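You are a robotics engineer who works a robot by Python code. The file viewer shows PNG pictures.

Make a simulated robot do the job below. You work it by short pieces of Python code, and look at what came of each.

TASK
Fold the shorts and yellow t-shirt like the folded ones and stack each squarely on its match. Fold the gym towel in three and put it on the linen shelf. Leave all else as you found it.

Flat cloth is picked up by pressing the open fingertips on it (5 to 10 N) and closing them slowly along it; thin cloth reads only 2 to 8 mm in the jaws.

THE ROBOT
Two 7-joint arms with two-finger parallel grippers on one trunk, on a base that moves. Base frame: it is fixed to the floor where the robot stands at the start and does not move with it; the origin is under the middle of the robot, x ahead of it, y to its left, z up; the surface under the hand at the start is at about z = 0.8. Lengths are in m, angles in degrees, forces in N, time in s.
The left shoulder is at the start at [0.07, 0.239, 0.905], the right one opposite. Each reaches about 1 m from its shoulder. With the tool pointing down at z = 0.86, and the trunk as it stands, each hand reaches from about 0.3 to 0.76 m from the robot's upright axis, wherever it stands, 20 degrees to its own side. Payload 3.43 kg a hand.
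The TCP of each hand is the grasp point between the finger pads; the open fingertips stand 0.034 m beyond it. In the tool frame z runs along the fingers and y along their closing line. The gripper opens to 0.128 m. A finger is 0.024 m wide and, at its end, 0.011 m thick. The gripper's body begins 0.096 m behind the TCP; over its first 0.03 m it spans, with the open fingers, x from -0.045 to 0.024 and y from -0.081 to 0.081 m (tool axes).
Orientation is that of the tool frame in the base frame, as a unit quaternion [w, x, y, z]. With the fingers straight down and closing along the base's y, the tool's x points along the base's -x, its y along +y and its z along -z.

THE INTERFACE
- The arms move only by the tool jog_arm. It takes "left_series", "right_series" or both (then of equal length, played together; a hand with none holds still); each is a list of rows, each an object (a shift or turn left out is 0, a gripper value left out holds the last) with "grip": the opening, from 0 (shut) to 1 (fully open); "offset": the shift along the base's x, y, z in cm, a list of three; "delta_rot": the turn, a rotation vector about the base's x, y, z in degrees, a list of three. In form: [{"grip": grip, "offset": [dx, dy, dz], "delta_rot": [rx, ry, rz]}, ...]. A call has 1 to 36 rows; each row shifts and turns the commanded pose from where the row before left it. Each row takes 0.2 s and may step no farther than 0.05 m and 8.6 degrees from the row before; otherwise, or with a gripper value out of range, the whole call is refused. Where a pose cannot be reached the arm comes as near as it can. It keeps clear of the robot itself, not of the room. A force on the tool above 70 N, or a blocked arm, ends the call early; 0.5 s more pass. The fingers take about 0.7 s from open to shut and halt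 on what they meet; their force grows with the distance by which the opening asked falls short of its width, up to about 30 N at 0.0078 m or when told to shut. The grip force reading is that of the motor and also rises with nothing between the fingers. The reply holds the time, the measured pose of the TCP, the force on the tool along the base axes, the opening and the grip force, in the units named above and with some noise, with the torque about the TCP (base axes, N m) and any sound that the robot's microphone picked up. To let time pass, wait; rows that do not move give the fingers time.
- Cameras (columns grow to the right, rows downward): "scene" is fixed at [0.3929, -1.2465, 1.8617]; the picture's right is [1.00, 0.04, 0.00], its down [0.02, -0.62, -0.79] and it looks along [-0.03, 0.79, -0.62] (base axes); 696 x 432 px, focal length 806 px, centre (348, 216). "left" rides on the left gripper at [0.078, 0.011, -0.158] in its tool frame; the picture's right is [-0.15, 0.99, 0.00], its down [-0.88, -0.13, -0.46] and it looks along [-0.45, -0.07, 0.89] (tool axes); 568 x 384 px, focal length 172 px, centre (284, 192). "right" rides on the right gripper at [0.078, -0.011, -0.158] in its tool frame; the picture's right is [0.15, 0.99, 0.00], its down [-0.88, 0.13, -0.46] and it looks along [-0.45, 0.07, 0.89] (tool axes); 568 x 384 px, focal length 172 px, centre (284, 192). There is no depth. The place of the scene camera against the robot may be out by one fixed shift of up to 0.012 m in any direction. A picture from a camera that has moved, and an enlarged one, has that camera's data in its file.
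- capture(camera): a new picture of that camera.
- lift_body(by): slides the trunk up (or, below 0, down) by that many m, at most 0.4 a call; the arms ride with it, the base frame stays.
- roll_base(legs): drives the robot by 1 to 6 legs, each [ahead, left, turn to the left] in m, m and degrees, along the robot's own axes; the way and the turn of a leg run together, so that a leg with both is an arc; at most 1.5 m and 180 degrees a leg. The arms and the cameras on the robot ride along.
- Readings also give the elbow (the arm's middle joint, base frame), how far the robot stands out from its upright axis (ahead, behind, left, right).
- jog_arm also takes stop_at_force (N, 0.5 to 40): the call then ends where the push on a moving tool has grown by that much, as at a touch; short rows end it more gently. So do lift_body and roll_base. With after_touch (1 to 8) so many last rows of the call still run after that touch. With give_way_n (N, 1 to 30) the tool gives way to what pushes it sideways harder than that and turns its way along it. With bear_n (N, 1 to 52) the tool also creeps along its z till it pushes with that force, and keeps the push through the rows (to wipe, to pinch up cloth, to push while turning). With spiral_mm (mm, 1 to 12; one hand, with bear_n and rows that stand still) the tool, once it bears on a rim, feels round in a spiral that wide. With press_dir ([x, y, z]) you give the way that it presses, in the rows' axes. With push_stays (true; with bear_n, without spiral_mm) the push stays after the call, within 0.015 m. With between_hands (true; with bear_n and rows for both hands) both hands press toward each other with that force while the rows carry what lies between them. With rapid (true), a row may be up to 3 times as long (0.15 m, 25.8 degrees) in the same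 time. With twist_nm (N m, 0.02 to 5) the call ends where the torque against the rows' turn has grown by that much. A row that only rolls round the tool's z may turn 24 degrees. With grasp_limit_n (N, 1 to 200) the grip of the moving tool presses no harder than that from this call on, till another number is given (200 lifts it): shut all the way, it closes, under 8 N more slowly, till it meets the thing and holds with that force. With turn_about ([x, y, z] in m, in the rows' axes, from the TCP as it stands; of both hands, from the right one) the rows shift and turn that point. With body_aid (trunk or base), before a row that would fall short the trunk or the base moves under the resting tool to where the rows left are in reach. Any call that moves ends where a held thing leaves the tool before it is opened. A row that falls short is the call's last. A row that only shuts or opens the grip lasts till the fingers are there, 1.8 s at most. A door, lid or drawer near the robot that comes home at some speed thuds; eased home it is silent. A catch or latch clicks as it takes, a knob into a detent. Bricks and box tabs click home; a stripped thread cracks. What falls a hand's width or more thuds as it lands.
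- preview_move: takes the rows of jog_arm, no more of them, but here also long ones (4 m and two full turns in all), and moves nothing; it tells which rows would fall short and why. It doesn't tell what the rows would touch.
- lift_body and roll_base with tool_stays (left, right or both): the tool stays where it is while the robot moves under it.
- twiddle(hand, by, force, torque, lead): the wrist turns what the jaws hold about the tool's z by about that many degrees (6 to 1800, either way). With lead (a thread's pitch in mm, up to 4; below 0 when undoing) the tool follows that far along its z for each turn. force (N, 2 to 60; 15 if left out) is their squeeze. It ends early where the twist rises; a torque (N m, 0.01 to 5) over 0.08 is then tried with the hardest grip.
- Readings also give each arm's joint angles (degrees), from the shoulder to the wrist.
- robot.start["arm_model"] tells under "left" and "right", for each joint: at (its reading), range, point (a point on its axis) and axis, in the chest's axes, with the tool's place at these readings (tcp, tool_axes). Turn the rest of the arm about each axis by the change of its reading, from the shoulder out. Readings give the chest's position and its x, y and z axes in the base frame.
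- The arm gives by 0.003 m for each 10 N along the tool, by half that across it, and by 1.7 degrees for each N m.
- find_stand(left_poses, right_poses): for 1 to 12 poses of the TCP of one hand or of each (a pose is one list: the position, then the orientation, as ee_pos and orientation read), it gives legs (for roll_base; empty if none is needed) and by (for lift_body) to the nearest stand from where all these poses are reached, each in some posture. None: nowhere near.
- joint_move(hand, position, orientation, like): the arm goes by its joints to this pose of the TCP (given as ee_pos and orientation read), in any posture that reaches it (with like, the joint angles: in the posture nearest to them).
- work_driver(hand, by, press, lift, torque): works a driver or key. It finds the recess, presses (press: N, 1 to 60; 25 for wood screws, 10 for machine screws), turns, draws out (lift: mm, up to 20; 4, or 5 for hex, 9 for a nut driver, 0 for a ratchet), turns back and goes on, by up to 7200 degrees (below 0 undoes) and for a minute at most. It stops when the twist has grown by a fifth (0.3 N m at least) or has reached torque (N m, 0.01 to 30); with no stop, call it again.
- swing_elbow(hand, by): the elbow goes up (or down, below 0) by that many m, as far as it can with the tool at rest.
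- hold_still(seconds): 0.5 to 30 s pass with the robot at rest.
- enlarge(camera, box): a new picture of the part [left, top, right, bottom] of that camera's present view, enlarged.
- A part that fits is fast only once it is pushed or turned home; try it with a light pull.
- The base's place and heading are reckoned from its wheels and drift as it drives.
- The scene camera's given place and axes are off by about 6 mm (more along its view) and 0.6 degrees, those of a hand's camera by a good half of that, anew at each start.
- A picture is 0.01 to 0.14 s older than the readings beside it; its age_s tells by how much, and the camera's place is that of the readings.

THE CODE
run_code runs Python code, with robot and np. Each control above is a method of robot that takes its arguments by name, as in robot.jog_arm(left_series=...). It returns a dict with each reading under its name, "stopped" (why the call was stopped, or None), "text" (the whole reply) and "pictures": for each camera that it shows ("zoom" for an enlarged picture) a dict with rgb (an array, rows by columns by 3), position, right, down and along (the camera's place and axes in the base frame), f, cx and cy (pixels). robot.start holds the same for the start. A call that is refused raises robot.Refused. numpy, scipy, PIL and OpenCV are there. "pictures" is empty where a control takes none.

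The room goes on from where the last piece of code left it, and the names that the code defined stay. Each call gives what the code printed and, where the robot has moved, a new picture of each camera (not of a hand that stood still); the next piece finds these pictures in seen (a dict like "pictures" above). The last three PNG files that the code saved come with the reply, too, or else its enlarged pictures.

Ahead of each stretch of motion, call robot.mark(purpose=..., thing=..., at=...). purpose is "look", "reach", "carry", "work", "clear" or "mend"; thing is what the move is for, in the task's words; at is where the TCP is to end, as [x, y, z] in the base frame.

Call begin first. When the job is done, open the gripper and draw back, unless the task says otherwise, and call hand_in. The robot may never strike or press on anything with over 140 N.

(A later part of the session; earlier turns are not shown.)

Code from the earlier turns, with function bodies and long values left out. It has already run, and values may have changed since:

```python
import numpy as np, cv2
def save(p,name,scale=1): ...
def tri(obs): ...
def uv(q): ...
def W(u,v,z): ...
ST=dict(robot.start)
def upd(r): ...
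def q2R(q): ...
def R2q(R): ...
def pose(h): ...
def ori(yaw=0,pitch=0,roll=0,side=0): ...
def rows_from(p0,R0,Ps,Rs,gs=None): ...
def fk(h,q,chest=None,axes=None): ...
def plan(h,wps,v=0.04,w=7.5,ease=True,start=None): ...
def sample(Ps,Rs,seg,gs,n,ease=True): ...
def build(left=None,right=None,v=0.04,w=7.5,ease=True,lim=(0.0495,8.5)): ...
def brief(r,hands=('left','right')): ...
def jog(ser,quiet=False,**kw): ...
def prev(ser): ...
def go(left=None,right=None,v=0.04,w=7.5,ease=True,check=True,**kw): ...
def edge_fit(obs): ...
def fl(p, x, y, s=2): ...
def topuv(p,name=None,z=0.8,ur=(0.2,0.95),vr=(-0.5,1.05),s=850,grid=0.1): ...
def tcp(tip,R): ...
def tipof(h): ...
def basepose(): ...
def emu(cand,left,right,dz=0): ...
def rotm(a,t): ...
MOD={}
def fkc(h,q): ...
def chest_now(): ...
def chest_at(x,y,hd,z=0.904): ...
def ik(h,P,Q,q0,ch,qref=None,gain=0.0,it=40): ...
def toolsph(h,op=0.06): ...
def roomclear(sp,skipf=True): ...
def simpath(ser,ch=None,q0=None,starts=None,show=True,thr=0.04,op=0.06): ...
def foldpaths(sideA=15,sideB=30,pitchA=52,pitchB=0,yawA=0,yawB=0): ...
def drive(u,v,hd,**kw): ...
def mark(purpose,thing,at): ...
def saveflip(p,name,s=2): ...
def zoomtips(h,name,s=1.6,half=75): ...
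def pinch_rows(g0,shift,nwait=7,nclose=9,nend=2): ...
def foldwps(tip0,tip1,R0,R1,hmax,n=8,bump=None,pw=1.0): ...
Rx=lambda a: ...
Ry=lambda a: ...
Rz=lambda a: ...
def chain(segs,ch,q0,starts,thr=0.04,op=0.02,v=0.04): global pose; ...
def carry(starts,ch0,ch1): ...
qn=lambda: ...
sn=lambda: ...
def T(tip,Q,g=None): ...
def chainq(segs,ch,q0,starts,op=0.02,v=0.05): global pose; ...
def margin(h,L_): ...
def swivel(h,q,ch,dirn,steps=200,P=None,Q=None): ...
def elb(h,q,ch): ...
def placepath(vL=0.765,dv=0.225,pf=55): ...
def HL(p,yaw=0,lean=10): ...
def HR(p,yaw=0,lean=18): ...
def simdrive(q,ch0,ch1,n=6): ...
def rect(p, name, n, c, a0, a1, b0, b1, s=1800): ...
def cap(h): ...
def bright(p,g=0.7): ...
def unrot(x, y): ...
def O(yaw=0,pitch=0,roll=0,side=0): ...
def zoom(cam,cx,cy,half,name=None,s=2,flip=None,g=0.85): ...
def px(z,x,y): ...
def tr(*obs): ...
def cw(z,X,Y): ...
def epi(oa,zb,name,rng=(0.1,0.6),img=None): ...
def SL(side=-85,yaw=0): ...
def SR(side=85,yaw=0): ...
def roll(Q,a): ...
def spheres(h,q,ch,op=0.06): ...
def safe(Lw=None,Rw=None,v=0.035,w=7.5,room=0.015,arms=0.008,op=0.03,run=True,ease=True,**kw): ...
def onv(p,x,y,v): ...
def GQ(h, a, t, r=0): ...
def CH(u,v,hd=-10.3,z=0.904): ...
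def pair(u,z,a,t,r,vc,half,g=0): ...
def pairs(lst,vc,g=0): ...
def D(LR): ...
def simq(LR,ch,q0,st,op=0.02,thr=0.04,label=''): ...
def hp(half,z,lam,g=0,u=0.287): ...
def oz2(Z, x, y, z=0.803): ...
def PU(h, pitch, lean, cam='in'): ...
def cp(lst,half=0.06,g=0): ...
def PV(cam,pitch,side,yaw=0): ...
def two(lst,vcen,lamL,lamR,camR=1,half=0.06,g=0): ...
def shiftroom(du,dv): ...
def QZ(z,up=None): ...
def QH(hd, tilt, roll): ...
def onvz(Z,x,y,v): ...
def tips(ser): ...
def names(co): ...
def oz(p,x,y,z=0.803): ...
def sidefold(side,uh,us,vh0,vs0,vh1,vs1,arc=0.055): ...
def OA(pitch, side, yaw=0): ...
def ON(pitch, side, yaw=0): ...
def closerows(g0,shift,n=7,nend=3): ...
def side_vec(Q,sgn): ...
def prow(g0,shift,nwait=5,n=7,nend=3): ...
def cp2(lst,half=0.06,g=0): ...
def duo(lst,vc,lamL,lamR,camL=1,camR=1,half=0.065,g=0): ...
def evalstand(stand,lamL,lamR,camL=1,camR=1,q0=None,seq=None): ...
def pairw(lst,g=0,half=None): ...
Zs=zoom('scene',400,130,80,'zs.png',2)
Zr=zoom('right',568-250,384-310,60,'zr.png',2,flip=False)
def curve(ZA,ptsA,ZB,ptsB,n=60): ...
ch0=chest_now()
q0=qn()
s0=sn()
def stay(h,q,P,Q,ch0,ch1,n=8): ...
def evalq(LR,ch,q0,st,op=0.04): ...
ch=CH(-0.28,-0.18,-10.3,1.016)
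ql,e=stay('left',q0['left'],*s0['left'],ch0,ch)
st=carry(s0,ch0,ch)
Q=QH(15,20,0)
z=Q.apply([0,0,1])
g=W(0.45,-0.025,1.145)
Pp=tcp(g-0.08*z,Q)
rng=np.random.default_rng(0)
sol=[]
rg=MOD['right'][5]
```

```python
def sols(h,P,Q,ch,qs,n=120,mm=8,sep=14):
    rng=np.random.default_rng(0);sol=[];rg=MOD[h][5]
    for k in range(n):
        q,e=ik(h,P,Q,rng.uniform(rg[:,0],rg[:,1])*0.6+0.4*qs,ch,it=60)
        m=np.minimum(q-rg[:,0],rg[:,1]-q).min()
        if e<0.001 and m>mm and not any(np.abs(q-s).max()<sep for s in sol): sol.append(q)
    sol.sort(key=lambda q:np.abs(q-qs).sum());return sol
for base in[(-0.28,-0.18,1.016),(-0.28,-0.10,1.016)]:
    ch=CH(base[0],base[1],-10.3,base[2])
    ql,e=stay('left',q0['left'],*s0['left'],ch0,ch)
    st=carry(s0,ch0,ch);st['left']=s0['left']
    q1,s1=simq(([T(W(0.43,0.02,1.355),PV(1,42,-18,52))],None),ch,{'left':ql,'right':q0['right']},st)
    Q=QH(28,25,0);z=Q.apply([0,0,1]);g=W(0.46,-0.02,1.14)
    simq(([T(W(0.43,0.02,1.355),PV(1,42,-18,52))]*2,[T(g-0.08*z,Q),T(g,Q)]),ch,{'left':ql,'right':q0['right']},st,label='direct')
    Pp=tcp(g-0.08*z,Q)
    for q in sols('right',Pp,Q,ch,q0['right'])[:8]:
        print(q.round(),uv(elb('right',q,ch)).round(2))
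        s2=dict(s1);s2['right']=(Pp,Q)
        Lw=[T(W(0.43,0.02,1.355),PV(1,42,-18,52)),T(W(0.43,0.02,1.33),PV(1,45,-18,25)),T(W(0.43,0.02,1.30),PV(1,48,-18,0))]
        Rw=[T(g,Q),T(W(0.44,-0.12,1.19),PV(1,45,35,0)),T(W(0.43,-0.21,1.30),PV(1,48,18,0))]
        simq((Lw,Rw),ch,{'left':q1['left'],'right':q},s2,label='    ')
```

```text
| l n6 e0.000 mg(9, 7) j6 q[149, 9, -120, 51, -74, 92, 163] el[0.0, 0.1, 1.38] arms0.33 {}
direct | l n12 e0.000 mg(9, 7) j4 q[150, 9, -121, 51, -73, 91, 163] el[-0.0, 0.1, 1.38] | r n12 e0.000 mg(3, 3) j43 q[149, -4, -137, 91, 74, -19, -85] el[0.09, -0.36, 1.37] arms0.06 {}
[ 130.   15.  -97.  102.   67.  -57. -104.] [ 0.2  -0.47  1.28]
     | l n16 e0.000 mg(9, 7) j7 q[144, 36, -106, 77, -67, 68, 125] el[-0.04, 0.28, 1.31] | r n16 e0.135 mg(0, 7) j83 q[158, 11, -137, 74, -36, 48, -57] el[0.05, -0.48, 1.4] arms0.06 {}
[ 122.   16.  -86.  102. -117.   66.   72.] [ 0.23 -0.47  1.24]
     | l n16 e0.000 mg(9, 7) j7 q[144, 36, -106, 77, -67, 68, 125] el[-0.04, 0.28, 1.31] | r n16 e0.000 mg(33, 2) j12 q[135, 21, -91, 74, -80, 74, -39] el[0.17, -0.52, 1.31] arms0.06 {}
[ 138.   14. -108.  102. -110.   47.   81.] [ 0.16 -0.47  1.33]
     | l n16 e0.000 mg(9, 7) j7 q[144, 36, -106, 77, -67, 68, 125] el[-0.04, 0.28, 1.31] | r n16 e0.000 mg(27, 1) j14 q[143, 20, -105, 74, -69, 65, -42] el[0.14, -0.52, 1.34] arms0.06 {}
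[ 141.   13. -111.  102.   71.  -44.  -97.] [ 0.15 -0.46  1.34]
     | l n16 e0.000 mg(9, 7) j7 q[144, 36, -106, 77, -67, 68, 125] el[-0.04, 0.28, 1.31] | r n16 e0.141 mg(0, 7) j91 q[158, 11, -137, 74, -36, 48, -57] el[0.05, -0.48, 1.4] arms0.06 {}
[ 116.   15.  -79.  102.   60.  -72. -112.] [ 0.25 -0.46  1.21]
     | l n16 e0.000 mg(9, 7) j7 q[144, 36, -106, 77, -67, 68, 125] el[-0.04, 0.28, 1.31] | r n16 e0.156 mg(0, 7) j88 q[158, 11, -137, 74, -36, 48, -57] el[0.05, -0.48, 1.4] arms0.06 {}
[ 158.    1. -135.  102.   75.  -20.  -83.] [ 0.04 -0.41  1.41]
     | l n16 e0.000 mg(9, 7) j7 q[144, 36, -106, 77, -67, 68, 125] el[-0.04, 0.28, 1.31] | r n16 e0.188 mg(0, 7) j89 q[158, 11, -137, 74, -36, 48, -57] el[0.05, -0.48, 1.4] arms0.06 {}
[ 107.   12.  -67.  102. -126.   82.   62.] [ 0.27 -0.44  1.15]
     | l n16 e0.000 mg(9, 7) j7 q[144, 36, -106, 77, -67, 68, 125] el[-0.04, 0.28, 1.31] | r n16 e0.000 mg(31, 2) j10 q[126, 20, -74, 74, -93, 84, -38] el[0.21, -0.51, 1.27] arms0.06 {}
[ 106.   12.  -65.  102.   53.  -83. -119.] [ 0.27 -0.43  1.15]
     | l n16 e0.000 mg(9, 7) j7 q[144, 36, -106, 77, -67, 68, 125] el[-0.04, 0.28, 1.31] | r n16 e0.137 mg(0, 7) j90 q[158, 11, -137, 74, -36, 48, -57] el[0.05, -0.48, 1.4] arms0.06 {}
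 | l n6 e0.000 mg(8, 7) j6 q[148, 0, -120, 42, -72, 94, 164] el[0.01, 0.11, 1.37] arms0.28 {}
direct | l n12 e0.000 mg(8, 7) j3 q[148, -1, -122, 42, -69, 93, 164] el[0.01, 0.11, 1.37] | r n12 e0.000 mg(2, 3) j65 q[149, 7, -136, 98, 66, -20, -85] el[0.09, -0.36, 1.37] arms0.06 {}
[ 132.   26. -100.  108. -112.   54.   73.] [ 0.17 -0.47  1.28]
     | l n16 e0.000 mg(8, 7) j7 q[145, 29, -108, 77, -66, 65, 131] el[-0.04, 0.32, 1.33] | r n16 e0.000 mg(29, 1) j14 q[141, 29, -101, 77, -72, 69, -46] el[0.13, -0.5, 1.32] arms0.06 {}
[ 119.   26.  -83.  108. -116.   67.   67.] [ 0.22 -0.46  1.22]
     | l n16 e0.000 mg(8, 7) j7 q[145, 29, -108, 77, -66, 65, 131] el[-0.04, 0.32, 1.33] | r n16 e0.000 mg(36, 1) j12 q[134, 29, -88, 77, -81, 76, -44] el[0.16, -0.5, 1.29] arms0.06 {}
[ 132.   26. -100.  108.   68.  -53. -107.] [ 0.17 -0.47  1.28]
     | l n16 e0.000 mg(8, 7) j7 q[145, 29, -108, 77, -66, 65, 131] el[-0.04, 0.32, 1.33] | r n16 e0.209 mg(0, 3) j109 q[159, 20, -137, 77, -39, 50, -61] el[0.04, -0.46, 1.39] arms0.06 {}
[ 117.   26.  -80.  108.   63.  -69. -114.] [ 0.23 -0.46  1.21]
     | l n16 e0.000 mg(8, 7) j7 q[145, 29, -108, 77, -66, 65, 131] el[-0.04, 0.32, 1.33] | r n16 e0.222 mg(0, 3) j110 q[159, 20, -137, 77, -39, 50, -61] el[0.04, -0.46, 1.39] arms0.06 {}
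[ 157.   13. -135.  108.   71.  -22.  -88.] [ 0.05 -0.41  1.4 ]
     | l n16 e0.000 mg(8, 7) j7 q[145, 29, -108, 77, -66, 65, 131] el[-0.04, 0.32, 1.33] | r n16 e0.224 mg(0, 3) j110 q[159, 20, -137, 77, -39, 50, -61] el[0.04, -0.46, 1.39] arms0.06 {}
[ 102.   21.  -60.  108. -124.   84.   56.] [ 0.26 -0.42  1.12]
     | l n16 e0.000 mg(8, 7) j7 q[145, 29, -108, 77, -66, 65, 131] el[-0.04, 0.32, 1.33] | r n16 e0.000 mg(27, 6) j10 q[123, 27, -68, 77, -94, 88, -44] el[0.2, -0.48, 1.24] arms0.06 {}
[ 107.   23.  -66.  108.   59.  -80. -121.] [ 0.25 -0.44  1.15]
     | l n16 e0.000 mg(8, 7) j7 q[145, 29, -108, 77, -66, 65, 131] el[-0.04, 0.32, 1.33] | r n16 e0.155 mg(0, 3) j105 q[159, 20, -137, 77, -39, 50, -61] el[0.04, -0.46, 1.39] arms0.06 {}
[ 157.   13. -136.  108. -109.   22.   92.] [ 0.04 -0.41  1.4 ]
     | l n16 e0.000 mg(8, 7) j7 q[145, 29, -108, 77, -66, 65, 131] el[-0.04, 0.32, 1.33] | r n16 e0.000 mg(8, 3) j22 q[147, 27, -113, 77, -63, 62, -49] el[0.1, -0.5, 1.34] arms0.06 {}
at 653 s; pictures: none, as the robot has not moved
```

```python
mark('reach','gym towel',W(0.36,-0.07,1.18))
r=drive(-0.27,-0.12,-10.3,tool_stays='left')
print(qn())
r=safe([T(W(0.43,0.02,1.355),PV(1,42,-18,52))],None,v=0.02,w=4)
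print(qn())
Zs=zoom('scene',395,140,110,'zs.png',2)
saveflip(bright(cap('left'),0.85),'l.png',2);save(bright(cap('right'),0.85),'r.png',2)
```

```text
t 657.2 stopped: None
  left [0.4159, -0.0554, 1.379] uv [0.419 0.02  1.379] F [0.6, 0.2, 0.3] open 0.0035 gf 29.5 elb [0.074, 0.213, 1.363] q [147.6, 18.5, -107.0, 59.6, -70.0, 82.9, 143.2]
  right [0.2409, -0.2663, 1.0725] uv [ 0.285 -0.219  1.073] F [-2.2, -2.4, -3.5] open 0.0461 gf 0.1 elb [-0.069, -0.694, 1.113] q [111.6, 55.2, -95.5, 111.0, -28.7, 41.7, -60.3]
   trunk travel left (down, up) [-0.496, 0.444];   robot x, y, heading [-0.2822, -0.0748, -10.3];   chest position [-0.2802, -0.0742, 1.0158];   stops so far 1;
base uv [-0.264 -0.124  0.   ]
{'left': array([ 147.6,   18.5, -107. ,   59.6,  -70. ,   82.9,  143.2]), 'right': array([111.6,  55.2, -95.5, 111. , -28.7,  41.7, -60.3])}
clear: {} arms 0.295 8 ikerr {'left': np.float64(0.0)}
  end q left [ 152.    3. -125.   51.  -67.   91.  166.]
rows 9 margins {'left': (6, 7)}
t 660.4 stopped: None
  left [0.4028, -0.0623, 1.3781] uv [0.407 0.011 1.378] F [-0.3, -0.4, 0.8] open 0.0035 gf 30.3 elb [0.053, 0.125, 1.381] q [150.2, 6.0, -116.7, 52.0, -74.4, 94.7, 168.0]
   left joints allow a turn about the tool's z of [340.0, 0.0];   trunk travel left (down, up) [-0.496, 0.444];   robot x, y, heading [-0.2822, -0.0748, -10.3];   chest position [-0.2804, -0.0745, 1.0158];   stops so far 1;
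{'left': array([ 150.2,    6. , -116.7,   52. ,  -74.4,   94.7,  168. ]), 'right': array([111.6,  55.2, -95.5, 111. , -28.7,  41.7, -60.3])}
at 661 s; pictures: scene, right, left, zs.png, l.png, r.png
```

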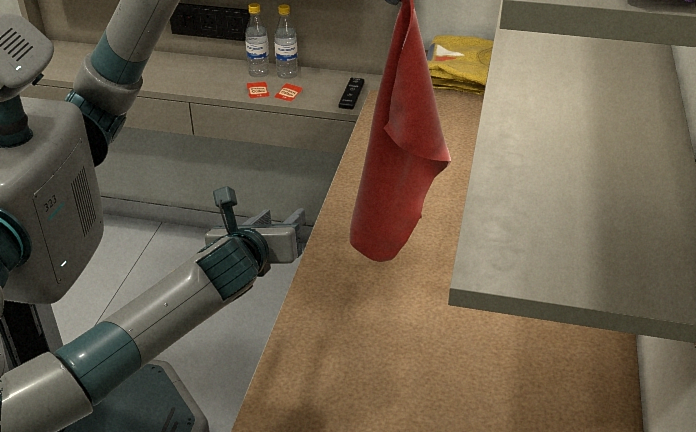

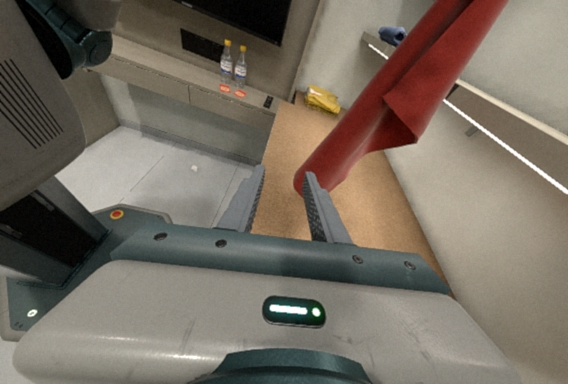

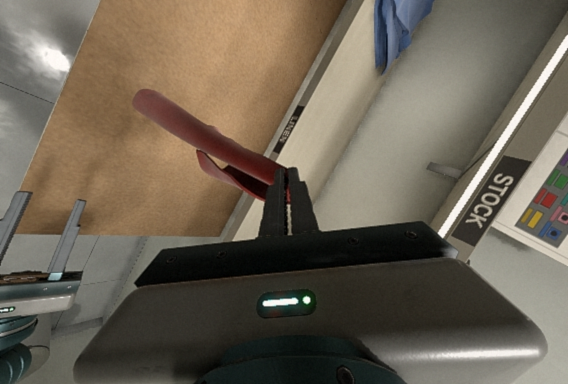

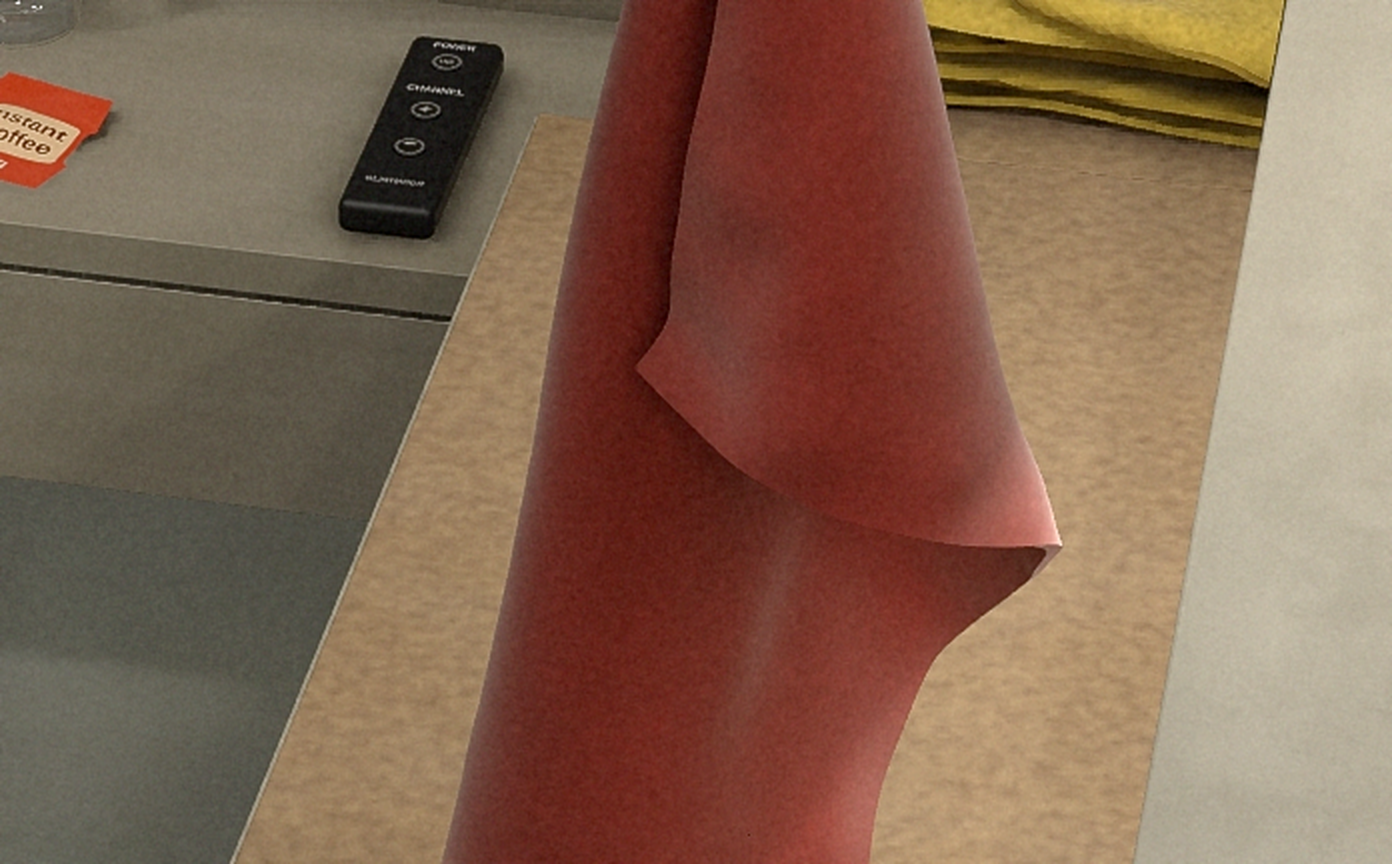

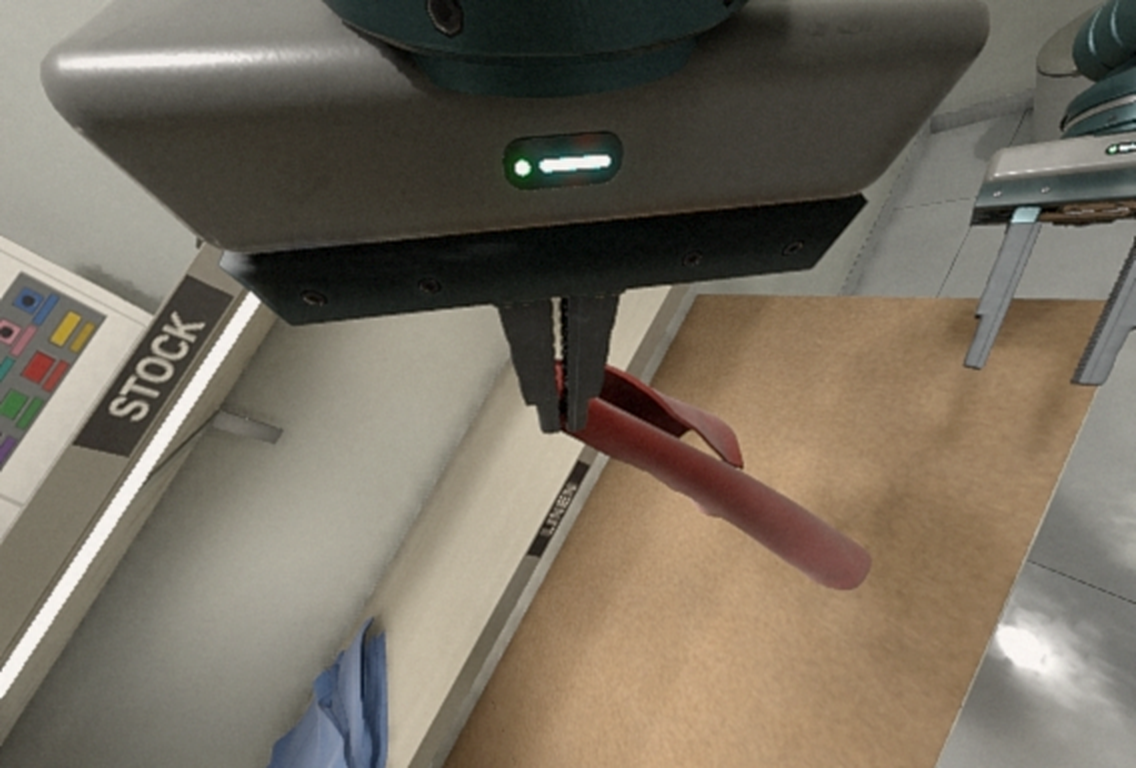

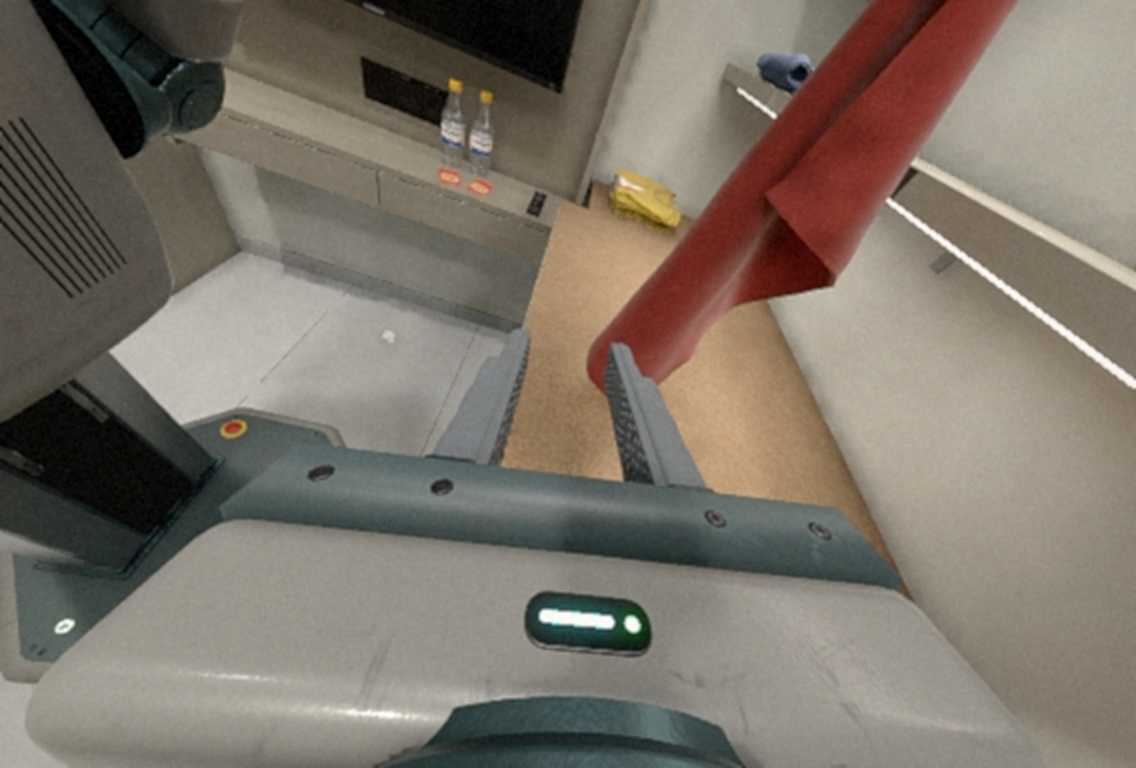

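```python
Zr=zoom('right',392,102,50,'zr.png',2,flip=False)
Zl=zoom('left',568-350,384-222,50,'zl.png',2,flip=False)
def jpath(h,qa,qb,n=12,ch=None,op=0.05):
    ch=chest_now() if ch is None else ch;c,C=ch;o='left' if h=='right' else 'right';so=spheres(o,ST[o+'_joint angles'],ch)
    for s in np.linspace(0,1,n):
        q=qa*(1-s)+qb*s;t,R,_,_=fkc(h,q);P=c+C@t;tip=P+0.034*(C@R)[:,2];sp=spheres(h,q,ch,op)
        d=(np.linalg.norm(sp[:,None,:3]-so[None,:,:3],axis=2)-sp[:,None,3]-so[None,:,3]).min()
        print(round(s,2),uv(tip),round(d,3),min((v[0],k) for k,v in roomclear(sp).items()))
Q=QH(28,22,0);z=Q.apply([0,0,1]);g=W(0.452,-0.028,1.138)
Pp=tcp(g-0.11*z,Q)
S_=sols('right',Pp,Q,chest_now(),qn()['right'])
for q in S_: print(q.round())
qg,e=ik('right',Pp,Q,[119,26,-83,108,-116,67,67],chest_now());print(qg.round(),e)
jpath('right',qn()['right'],qg)
```

```text
[ 130.   27.  -92.  118.   63.  -62. -100.]
[ 147.   24. -114.  118.   64.  -45.  -89.]
[ 159.   16. -130.  117.   60.  -29.  -76.]
[ 136.   27. -100.  117. -116.   56.   83.]
[ 121.   27.  -81.  117. -119.   71.   75.]
[ 116.   26.  -75.  118.   60.  -76. -108.]
[ 105.   22.  -61.  117. -124.   87.   65.]
[ 105.   22.  -61.  118.   56.  -87. -115.]
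[ 153.   21. -122.  117. -117.   38.   96.]
[  91.   11.  -42.  117. -134.  104.   51.]
[  91.   11.  -42.  118.   46. -104. -129.]
[ 121.   27.  -82.  117. -119.   71.   75.] 1.3269385459609278e-07
0.0 [ 0.283 -0.186  1.064] 0.299 (0.225, 'shelf')
0.09 [ 0.277 -0.174  1.053] 0.273 (0.231, 'shelf')
0.18 [ 0.277 -0.164  1.043] 0.25 (0.235, 'shelf')
0.27 [ 0.281 -0.157  1.036] 0.23 (0.238, 'shelf')
0.36 [ 0.289 -0.15   1.033] 0.211 (0.24, 'shelf')
0.45 [ 0.301 -0.144  1.036] 0.193 (0.243, 'shelf')
0.55 [ 0.314 -0.137  1.045] 0.176 (0.246, 'shelf')
0.64 [ 0.328 -0.128  1.06 ] 0.158 (0.234, 'shelf')
0.73 [ 0.342 -0.118  1.081] 0.14 (0.219, 'shelf')
0.82 [ 0.353 -0.106  1.109] 0.122 (0.207, 'shelf')
0.91 [ 0.36  -0.092  1.142] 0.106 (0.202, 'shelf')
1.0 [ 0.362 -0.076  1.179] 0.096 (0.204, 'shelf')
at 661 s; pictures: zr.png, zl.png
```

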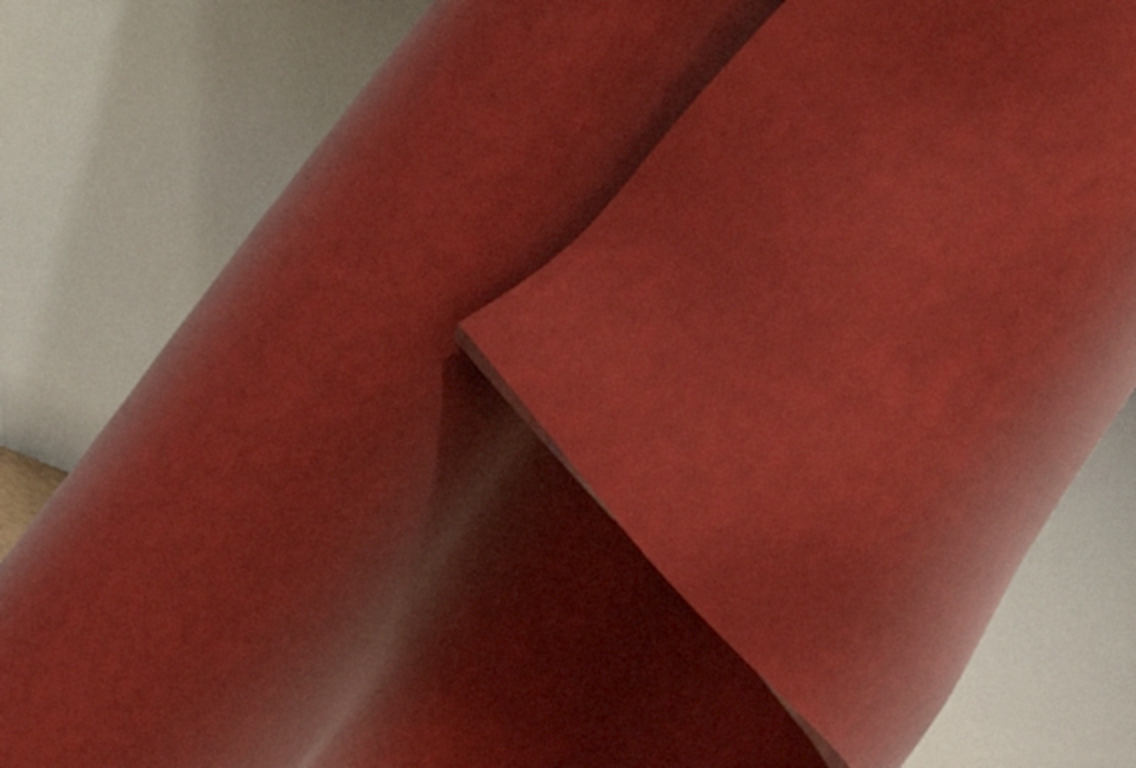

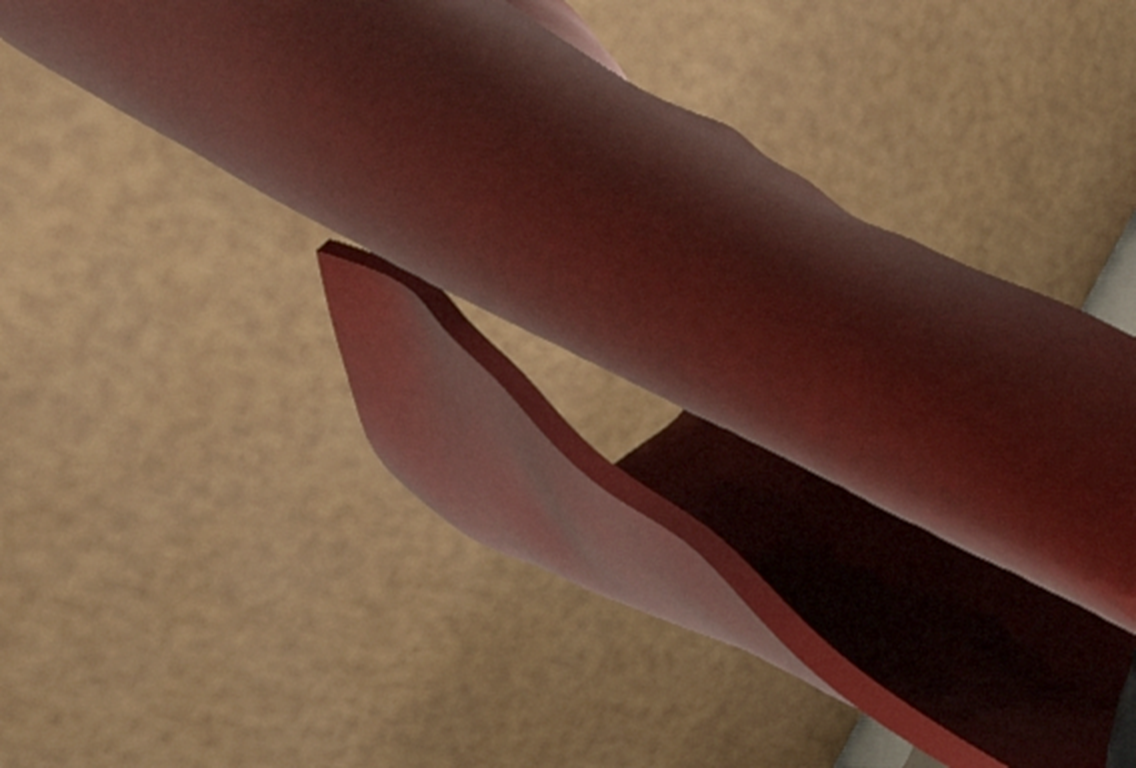

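```python
print(tr((Zs,637,368),(Zr,459,325),(Zl,319,250)),tr((Zr,459,325),(Zl,319,250)))
Q=QH(25,20,0);z=Q.apply([0,0,1]);g=W(0.452,-0.028,1.138)
Pp=tcp(g-0.10*z,Q)
qg,e=ik('right',Pp,Q,[119,26,-83,108,-116,67,67],chest_now());print(qg.round(),e,uv(g-0.10*z))
x,y,zz,w=Q.as_quat()
mark('reach','gym towel',Pp)
r=upd(robot.joint_move(hand='right',position=[float(a) for a in Pp],orientation=[float(w),float(x),float(y),float(zz)],like=[float(a) for a in qg]));brief(r)
Zs=zoom('scene',385,125,90,'zs.png',2)
Zr=zoom('right',300,160,90,'zr.png',2,flip=False)
Zl=zoom('left',568-360,384-215,80,'zl.png',2,flip=False)
```

```text
(array([ 0.422, -0.015,  1.139]), array([0.003, 0.002, 0.003])) (array([ 0.425, -0.014,  1.137]), array([0.001, 0.001]))
[ 121.   25.  -83.  118. -124.   74.   81.] 1.1639899700342729e-09 [ 0.367 -0.068  1.172]
t 664.9 stopped: None
  left [0.4034, -0.0617, 1.3784] uv [0.408 0.011 1.378] F [0.1, -0.1, 0.9] open 0.0035 gf 30.0 elb [0.054, 0.124, 1.381] q [150.1, 5.9, -116.7, 51.8, -74.4, 94.7, 167.9]
  right [0.3181, -0.1401, 1.1841] uv [ 0.338 -0.081  1.184] F [1.0, -2.6, -3.6] open 0.0461 gf 0.1 elb [0.062, -0.527, 1.215] q [118.5, 24.0, -79.4, 118.4, -124.1, 76.8, 78.6]
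   trunk travel left (down, up) [-0.496, 0.444];   robot x, y, heading [-0.2822, -0.0748, -10.3];   chest position [-0.2801, -0.0736, 1.0161];   stops so far 1;
at 665 s; pictures: scene, right, zs.png, zr.png, zl.png
```

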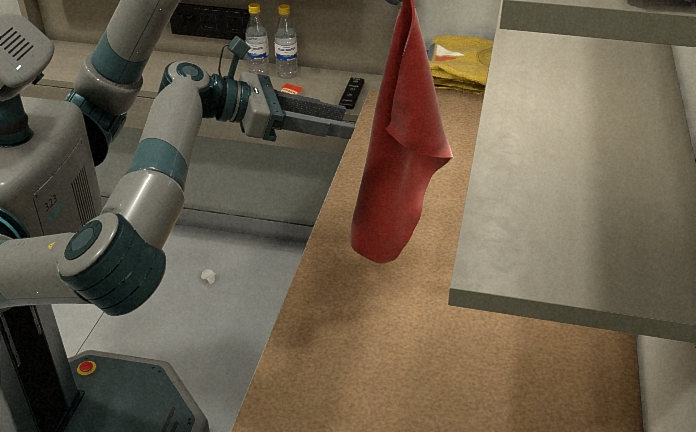

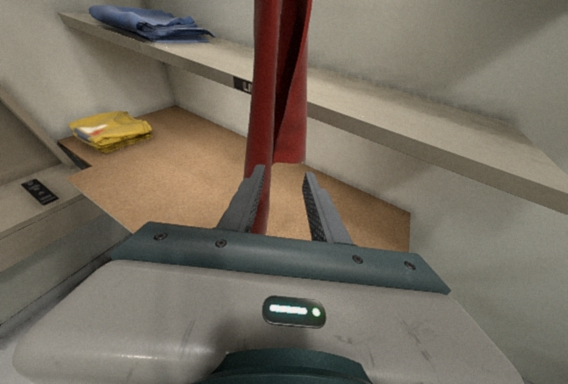

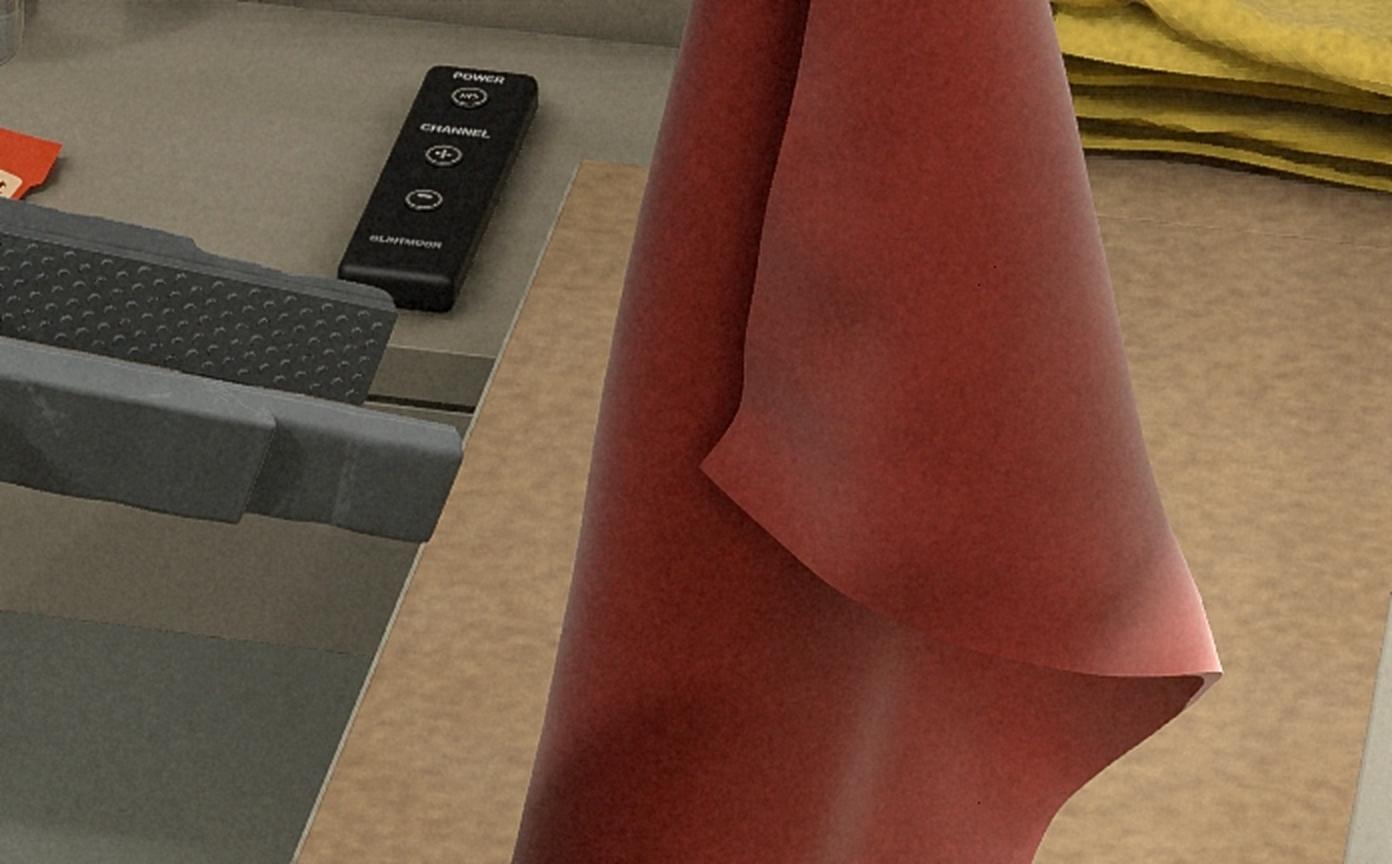

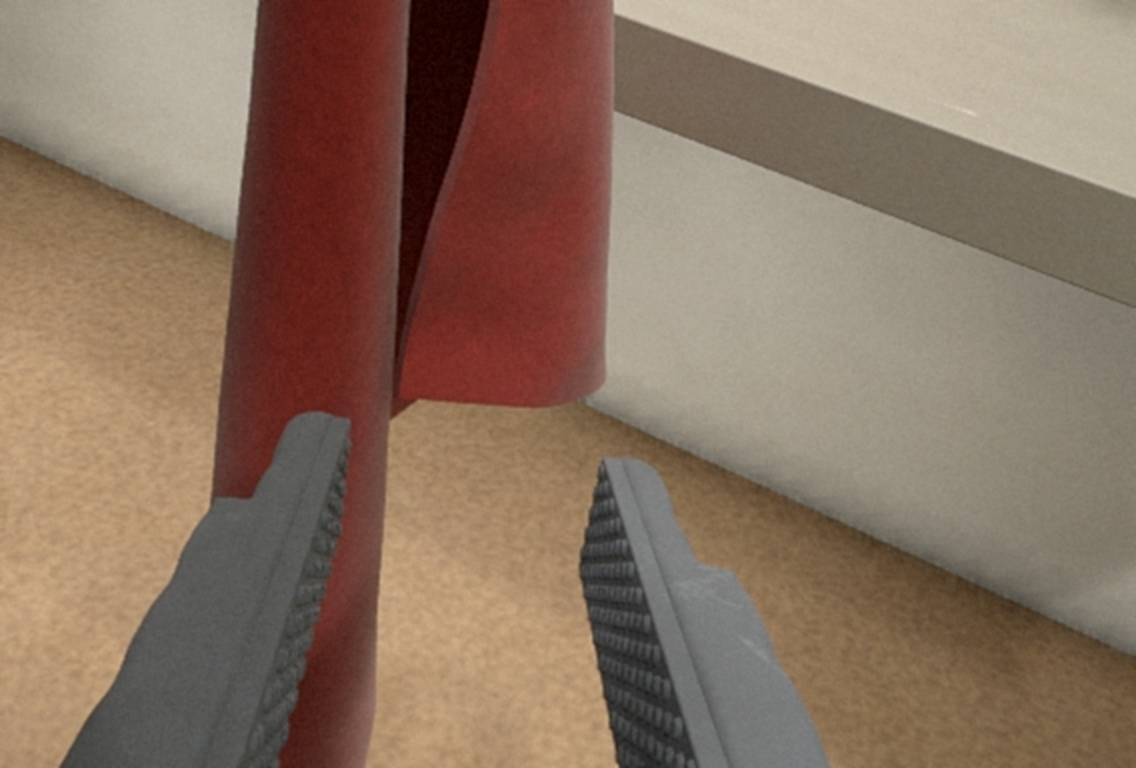

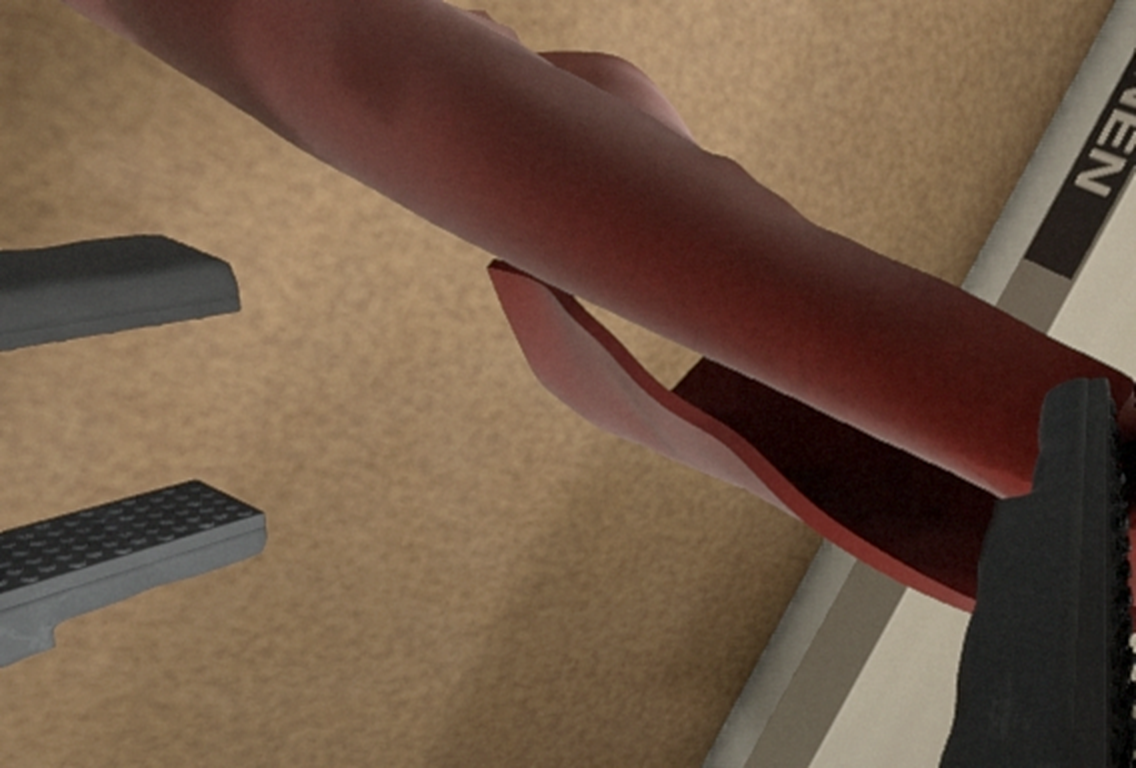

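```python
curve(Zr,[(399,395),(403,350),(415,290),(432,230),(452,170),(472,100),(486,40)],Zs,[(700,466),(722,440),(742,405),(746,330),(762,230),(785,120),(808,0)],n=90)
print()
curve(Zr,[(399,395),(403,350),(415,290),(432,230),(452,170),(472,100),(486,40)],Zl,[(490,268),(550,290),(600,340),(665,398),(725,440),(770,490),(830,540),(900,580),(975,610)],n=90)
print()
# body silhouette (right edge) in the right camera at several depths
def onu(Z,x,y,u):
    a=oz2(Z,x,y,1.0);b=oz2(Z,x,y,1.1);t=(u-a[0])/(b[0]-a[0]);return (a+t*(b-a)).round(3)
for p in[(392,420),(397,300),(402,200),(406,100),(409,10)]: print(p,[onu(Zr,*p,u) for u in(0.40,0.415,0.43)])
print('left sil');
for p in[(215,480),(228,330),(240,200),(255,30)]: print(p,[onu(Zr,*p,u) for u in(0.39,0.405)])
print('flap right sil',[onu(Zr,604,380,u) for u in(0.45,0.47,0.49)])
P,Q=pose('right');print(uv(tipof('right')),[uv(Q.apply(a)).round(2) for a in np.eye(3)])
```

```text
(399, 395) [700. 466.] (array([ 0.42 , -0.024,  1.144]), array([0.002, 0.002]))
(403, 350) [721. 441.] (array([ 0.424, -0.022,  1.152]), array([0., 0.]))
(415, 290) [743. 381.] (array([ 0.429, -0.021,  1.167]), array([0., 0.]))
(432, 230) [747. 321.] (array([ 0.429, -0.024,  1.183]), array([0., 0.]))
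(452, 170) [756. 268.] (array([ 0.431, -0.026,  1.198]), array([0., 0.]))
(472, 100) [766. 209.] (array([ 0.433, -0.028,  1.213]), array([0., 0.]))
(486, 40) [777. 161.] (array([ 0.435, -0.028,  1.225]), array([0., 0.]))

(399, 395) [490. 268.] (array([ 0.433, -0.018,  1.131]), array([0., 0.]))
(403, 350) [515. 277.] (array([ 0.434, -0.017,  1.144]), array([0., 0.]))
(415, 290) [557. 297.] (array([ 0.439, -0.016,  1.159]), array([0., 0.]))
(432, 230) [591. 331.] (array([ 0.442, -0.018,  1.176]), array([0., 0.]))
(452, 170) [621. 358.] (array([ 0.444, -0.02 ,  1.191]), array([0., 0.]))
(472, 100) [656. 390.] (array([ 0.446, -0.022,  1.208]), array([0., 0.]))
(486, 40) [688. 414.] (array([ 0.448, -0.022,  1.22 ]), array([0., 0.]))

(392, 420) [array([ 0.4  , -0.034,  1.152]), array([ 0.415, -0.026,  1.138]), array([ 0.43 , -0.019,  1.125])]
(397, 300) [array([ 0.4  , -0.031,  1.183]), array([ 0.415, -0.023,  1.172]), array([ 0.43 , -0.016,  1.161])]
(402, 200) [array([ 0.4  , -0.032,  1.205]), array([ 0.415, -0.024,  1.196]), array([ 0.43 , -0.016,  1.187])]
(406, 100) [array([ 0.4  , -0.029,  1.225]), array([ 0.415, -0.021,  1.217]), array([ 0.43 , -0.013,  1.21 ])]
(409, 10) [array([ 0.4  , -0.028,  1.24 ]), array([ 0.415, -0.02 ,  1.234]), array([ 0.43 , -0.012,  1.228])]
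left sil
(215, 480) [array([0.39 , 0.01 , 1.116]), array([0.405, 0.022, 1.099])]
(228, 330) [array([0.39 , 0.005, 1.165]), array([0.405, 0.016, 1.152])]
(240, 200) [array([0.39 , 0.001, 1.198]), array([0.405, 0.012, 1.188])]
(255, 30) [array([ 0.39 , -0.004,  1.232]), array([0.405, 0.007, 1.225])]
flap right sil [array([ 0.45 , -0.067,  1.149]), array([ 0.47 , -0.062,  1.134]), array([ 0.49 , -0.058,  1.12 ])]
[ 0.367 -0.067  1.172] [array([0.31, 0.14, 0.94]), array([ 0.42, -0.91, -0.  ]), array([ 0.85,  0.4 , -0.35])]
at 665 s; pictures: none, as the robot has not moved
```

```python
Zr2=zoom('right',290,80,60,'zr.png',2,flip=False)
hd=25
ed=np.array([np.cos(np.radians(hd)),np.sin(np.radians(hd))]);ey=np.array([ed[1],-ed[0]])
def DY(d,y,z): p=d*ed+y*ey;return W(p[0],p[1],z)
def toDY(p): return np.round([p[:2]@ed,p[:2]@ey,p[2]],3)
def inner(d,y,z,Q,op): return T(DY(d,y,z)+op/2*Q.apply([0,1,0]),Q,op/0.128)
Q=QH(25,12,0)
o=safe(None,[inner(0.34,0.204,1.235,Q,0.056),inner(0.412,0.204,1.225,Q,0.056)],run=False)
```

```text
clear: {} arms 0.038 5 ikerr {'right': np.float64(0.0)}
  end q right [ 115.   19.  -81.  100. -134.   65.   71.]
rows 6 margins {'right': (27, 4)}
at 665 s; pictures: scene, zr.png
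```

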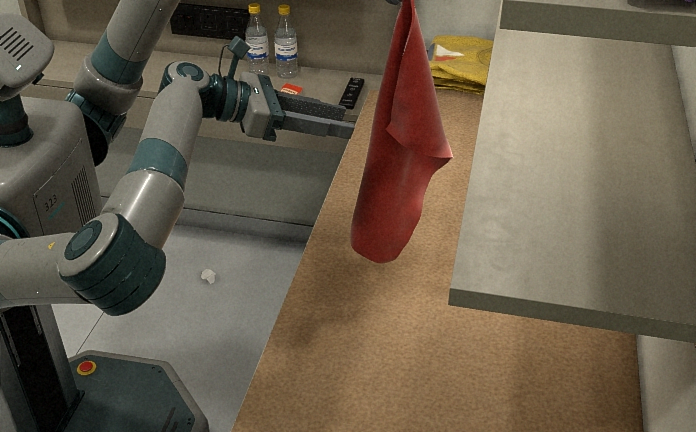

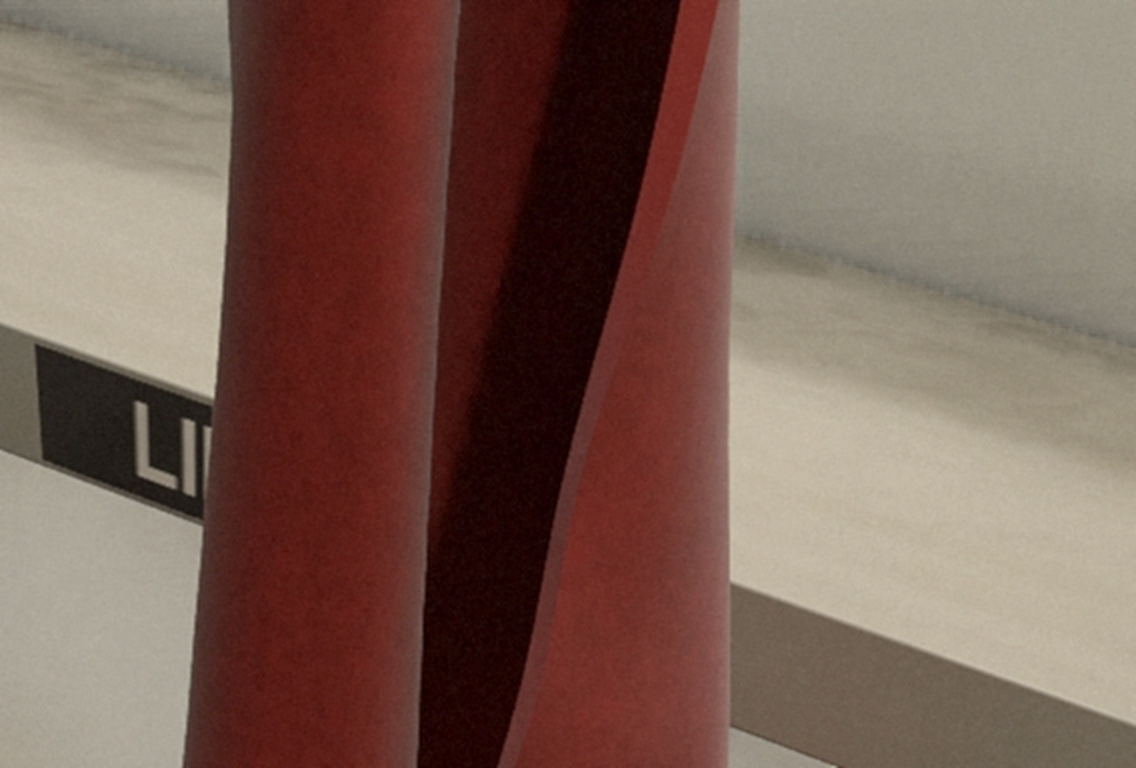

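```python
for pb,pf in[((417,750),(500,750)),((426,560),(548,560)),((433,380),(588,380)),((444,200),(637,200)),((457,20),(674,20))]:
    print(toDY(onu(Zr2,*pb,0.415)),toDY(onu(Zr2,*pf,0.44)))
Q=QH(25,12,0)
mark('reach','gym towel',W(0.42,-0.05,1.15))
r=safe(None,[inner(0.335,0.204,1.235,Q,0.056)],v=0.03)
Zr=zoom('right',290,150,80,'zr.png',2,flip=False)
Zl=zoom('left',568-350,384-200,80,'zl.png',2,flip=False)
```

```text
[0.367 0.194 1.212] [0.389 0.206 1.204]
[0.367 0.194 1.236] [0.387 0.21  1.231]
[0.367 0.194 1.256] [0.387 0.212 1.253]
[0.368 0.193 1.272] [0.386 0.214 1.272]
[0.368 0.194 1.288] [0.385 0.215 1.289]
clear: {} arms 0.07 3 ikerr {'right': np.float64(0.0)}
  end q right [ 118.   25.  -79.  112. -130.   71.   75.]
rows 4 margins {'right': (27, 4)}
t 666.7 stopped: None
  right [0.3507, -0.1484, 1.2416] uv [ 0.372 -0.083  1.242] F [1.1, -2.8, -4.1] open 0.057 gf 0.0 elb [0.059, -0.529, 1.217] q [118.9, 24.4, -78.7, 112.9, -130.7, 71.9, 75.7]
   right joints allow a turn about the tool's z of [150.0, -320.0];   trunk travel left (down, up) [-0.496, 0.444];   robot x, y, heading [-0.2822, -0.0748, -10.3];   chest position [-0.28, -0.0737, 1.0158];   stops so far 1;
at 667 s; pictures: scene, right, zr.png, zl.png
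```

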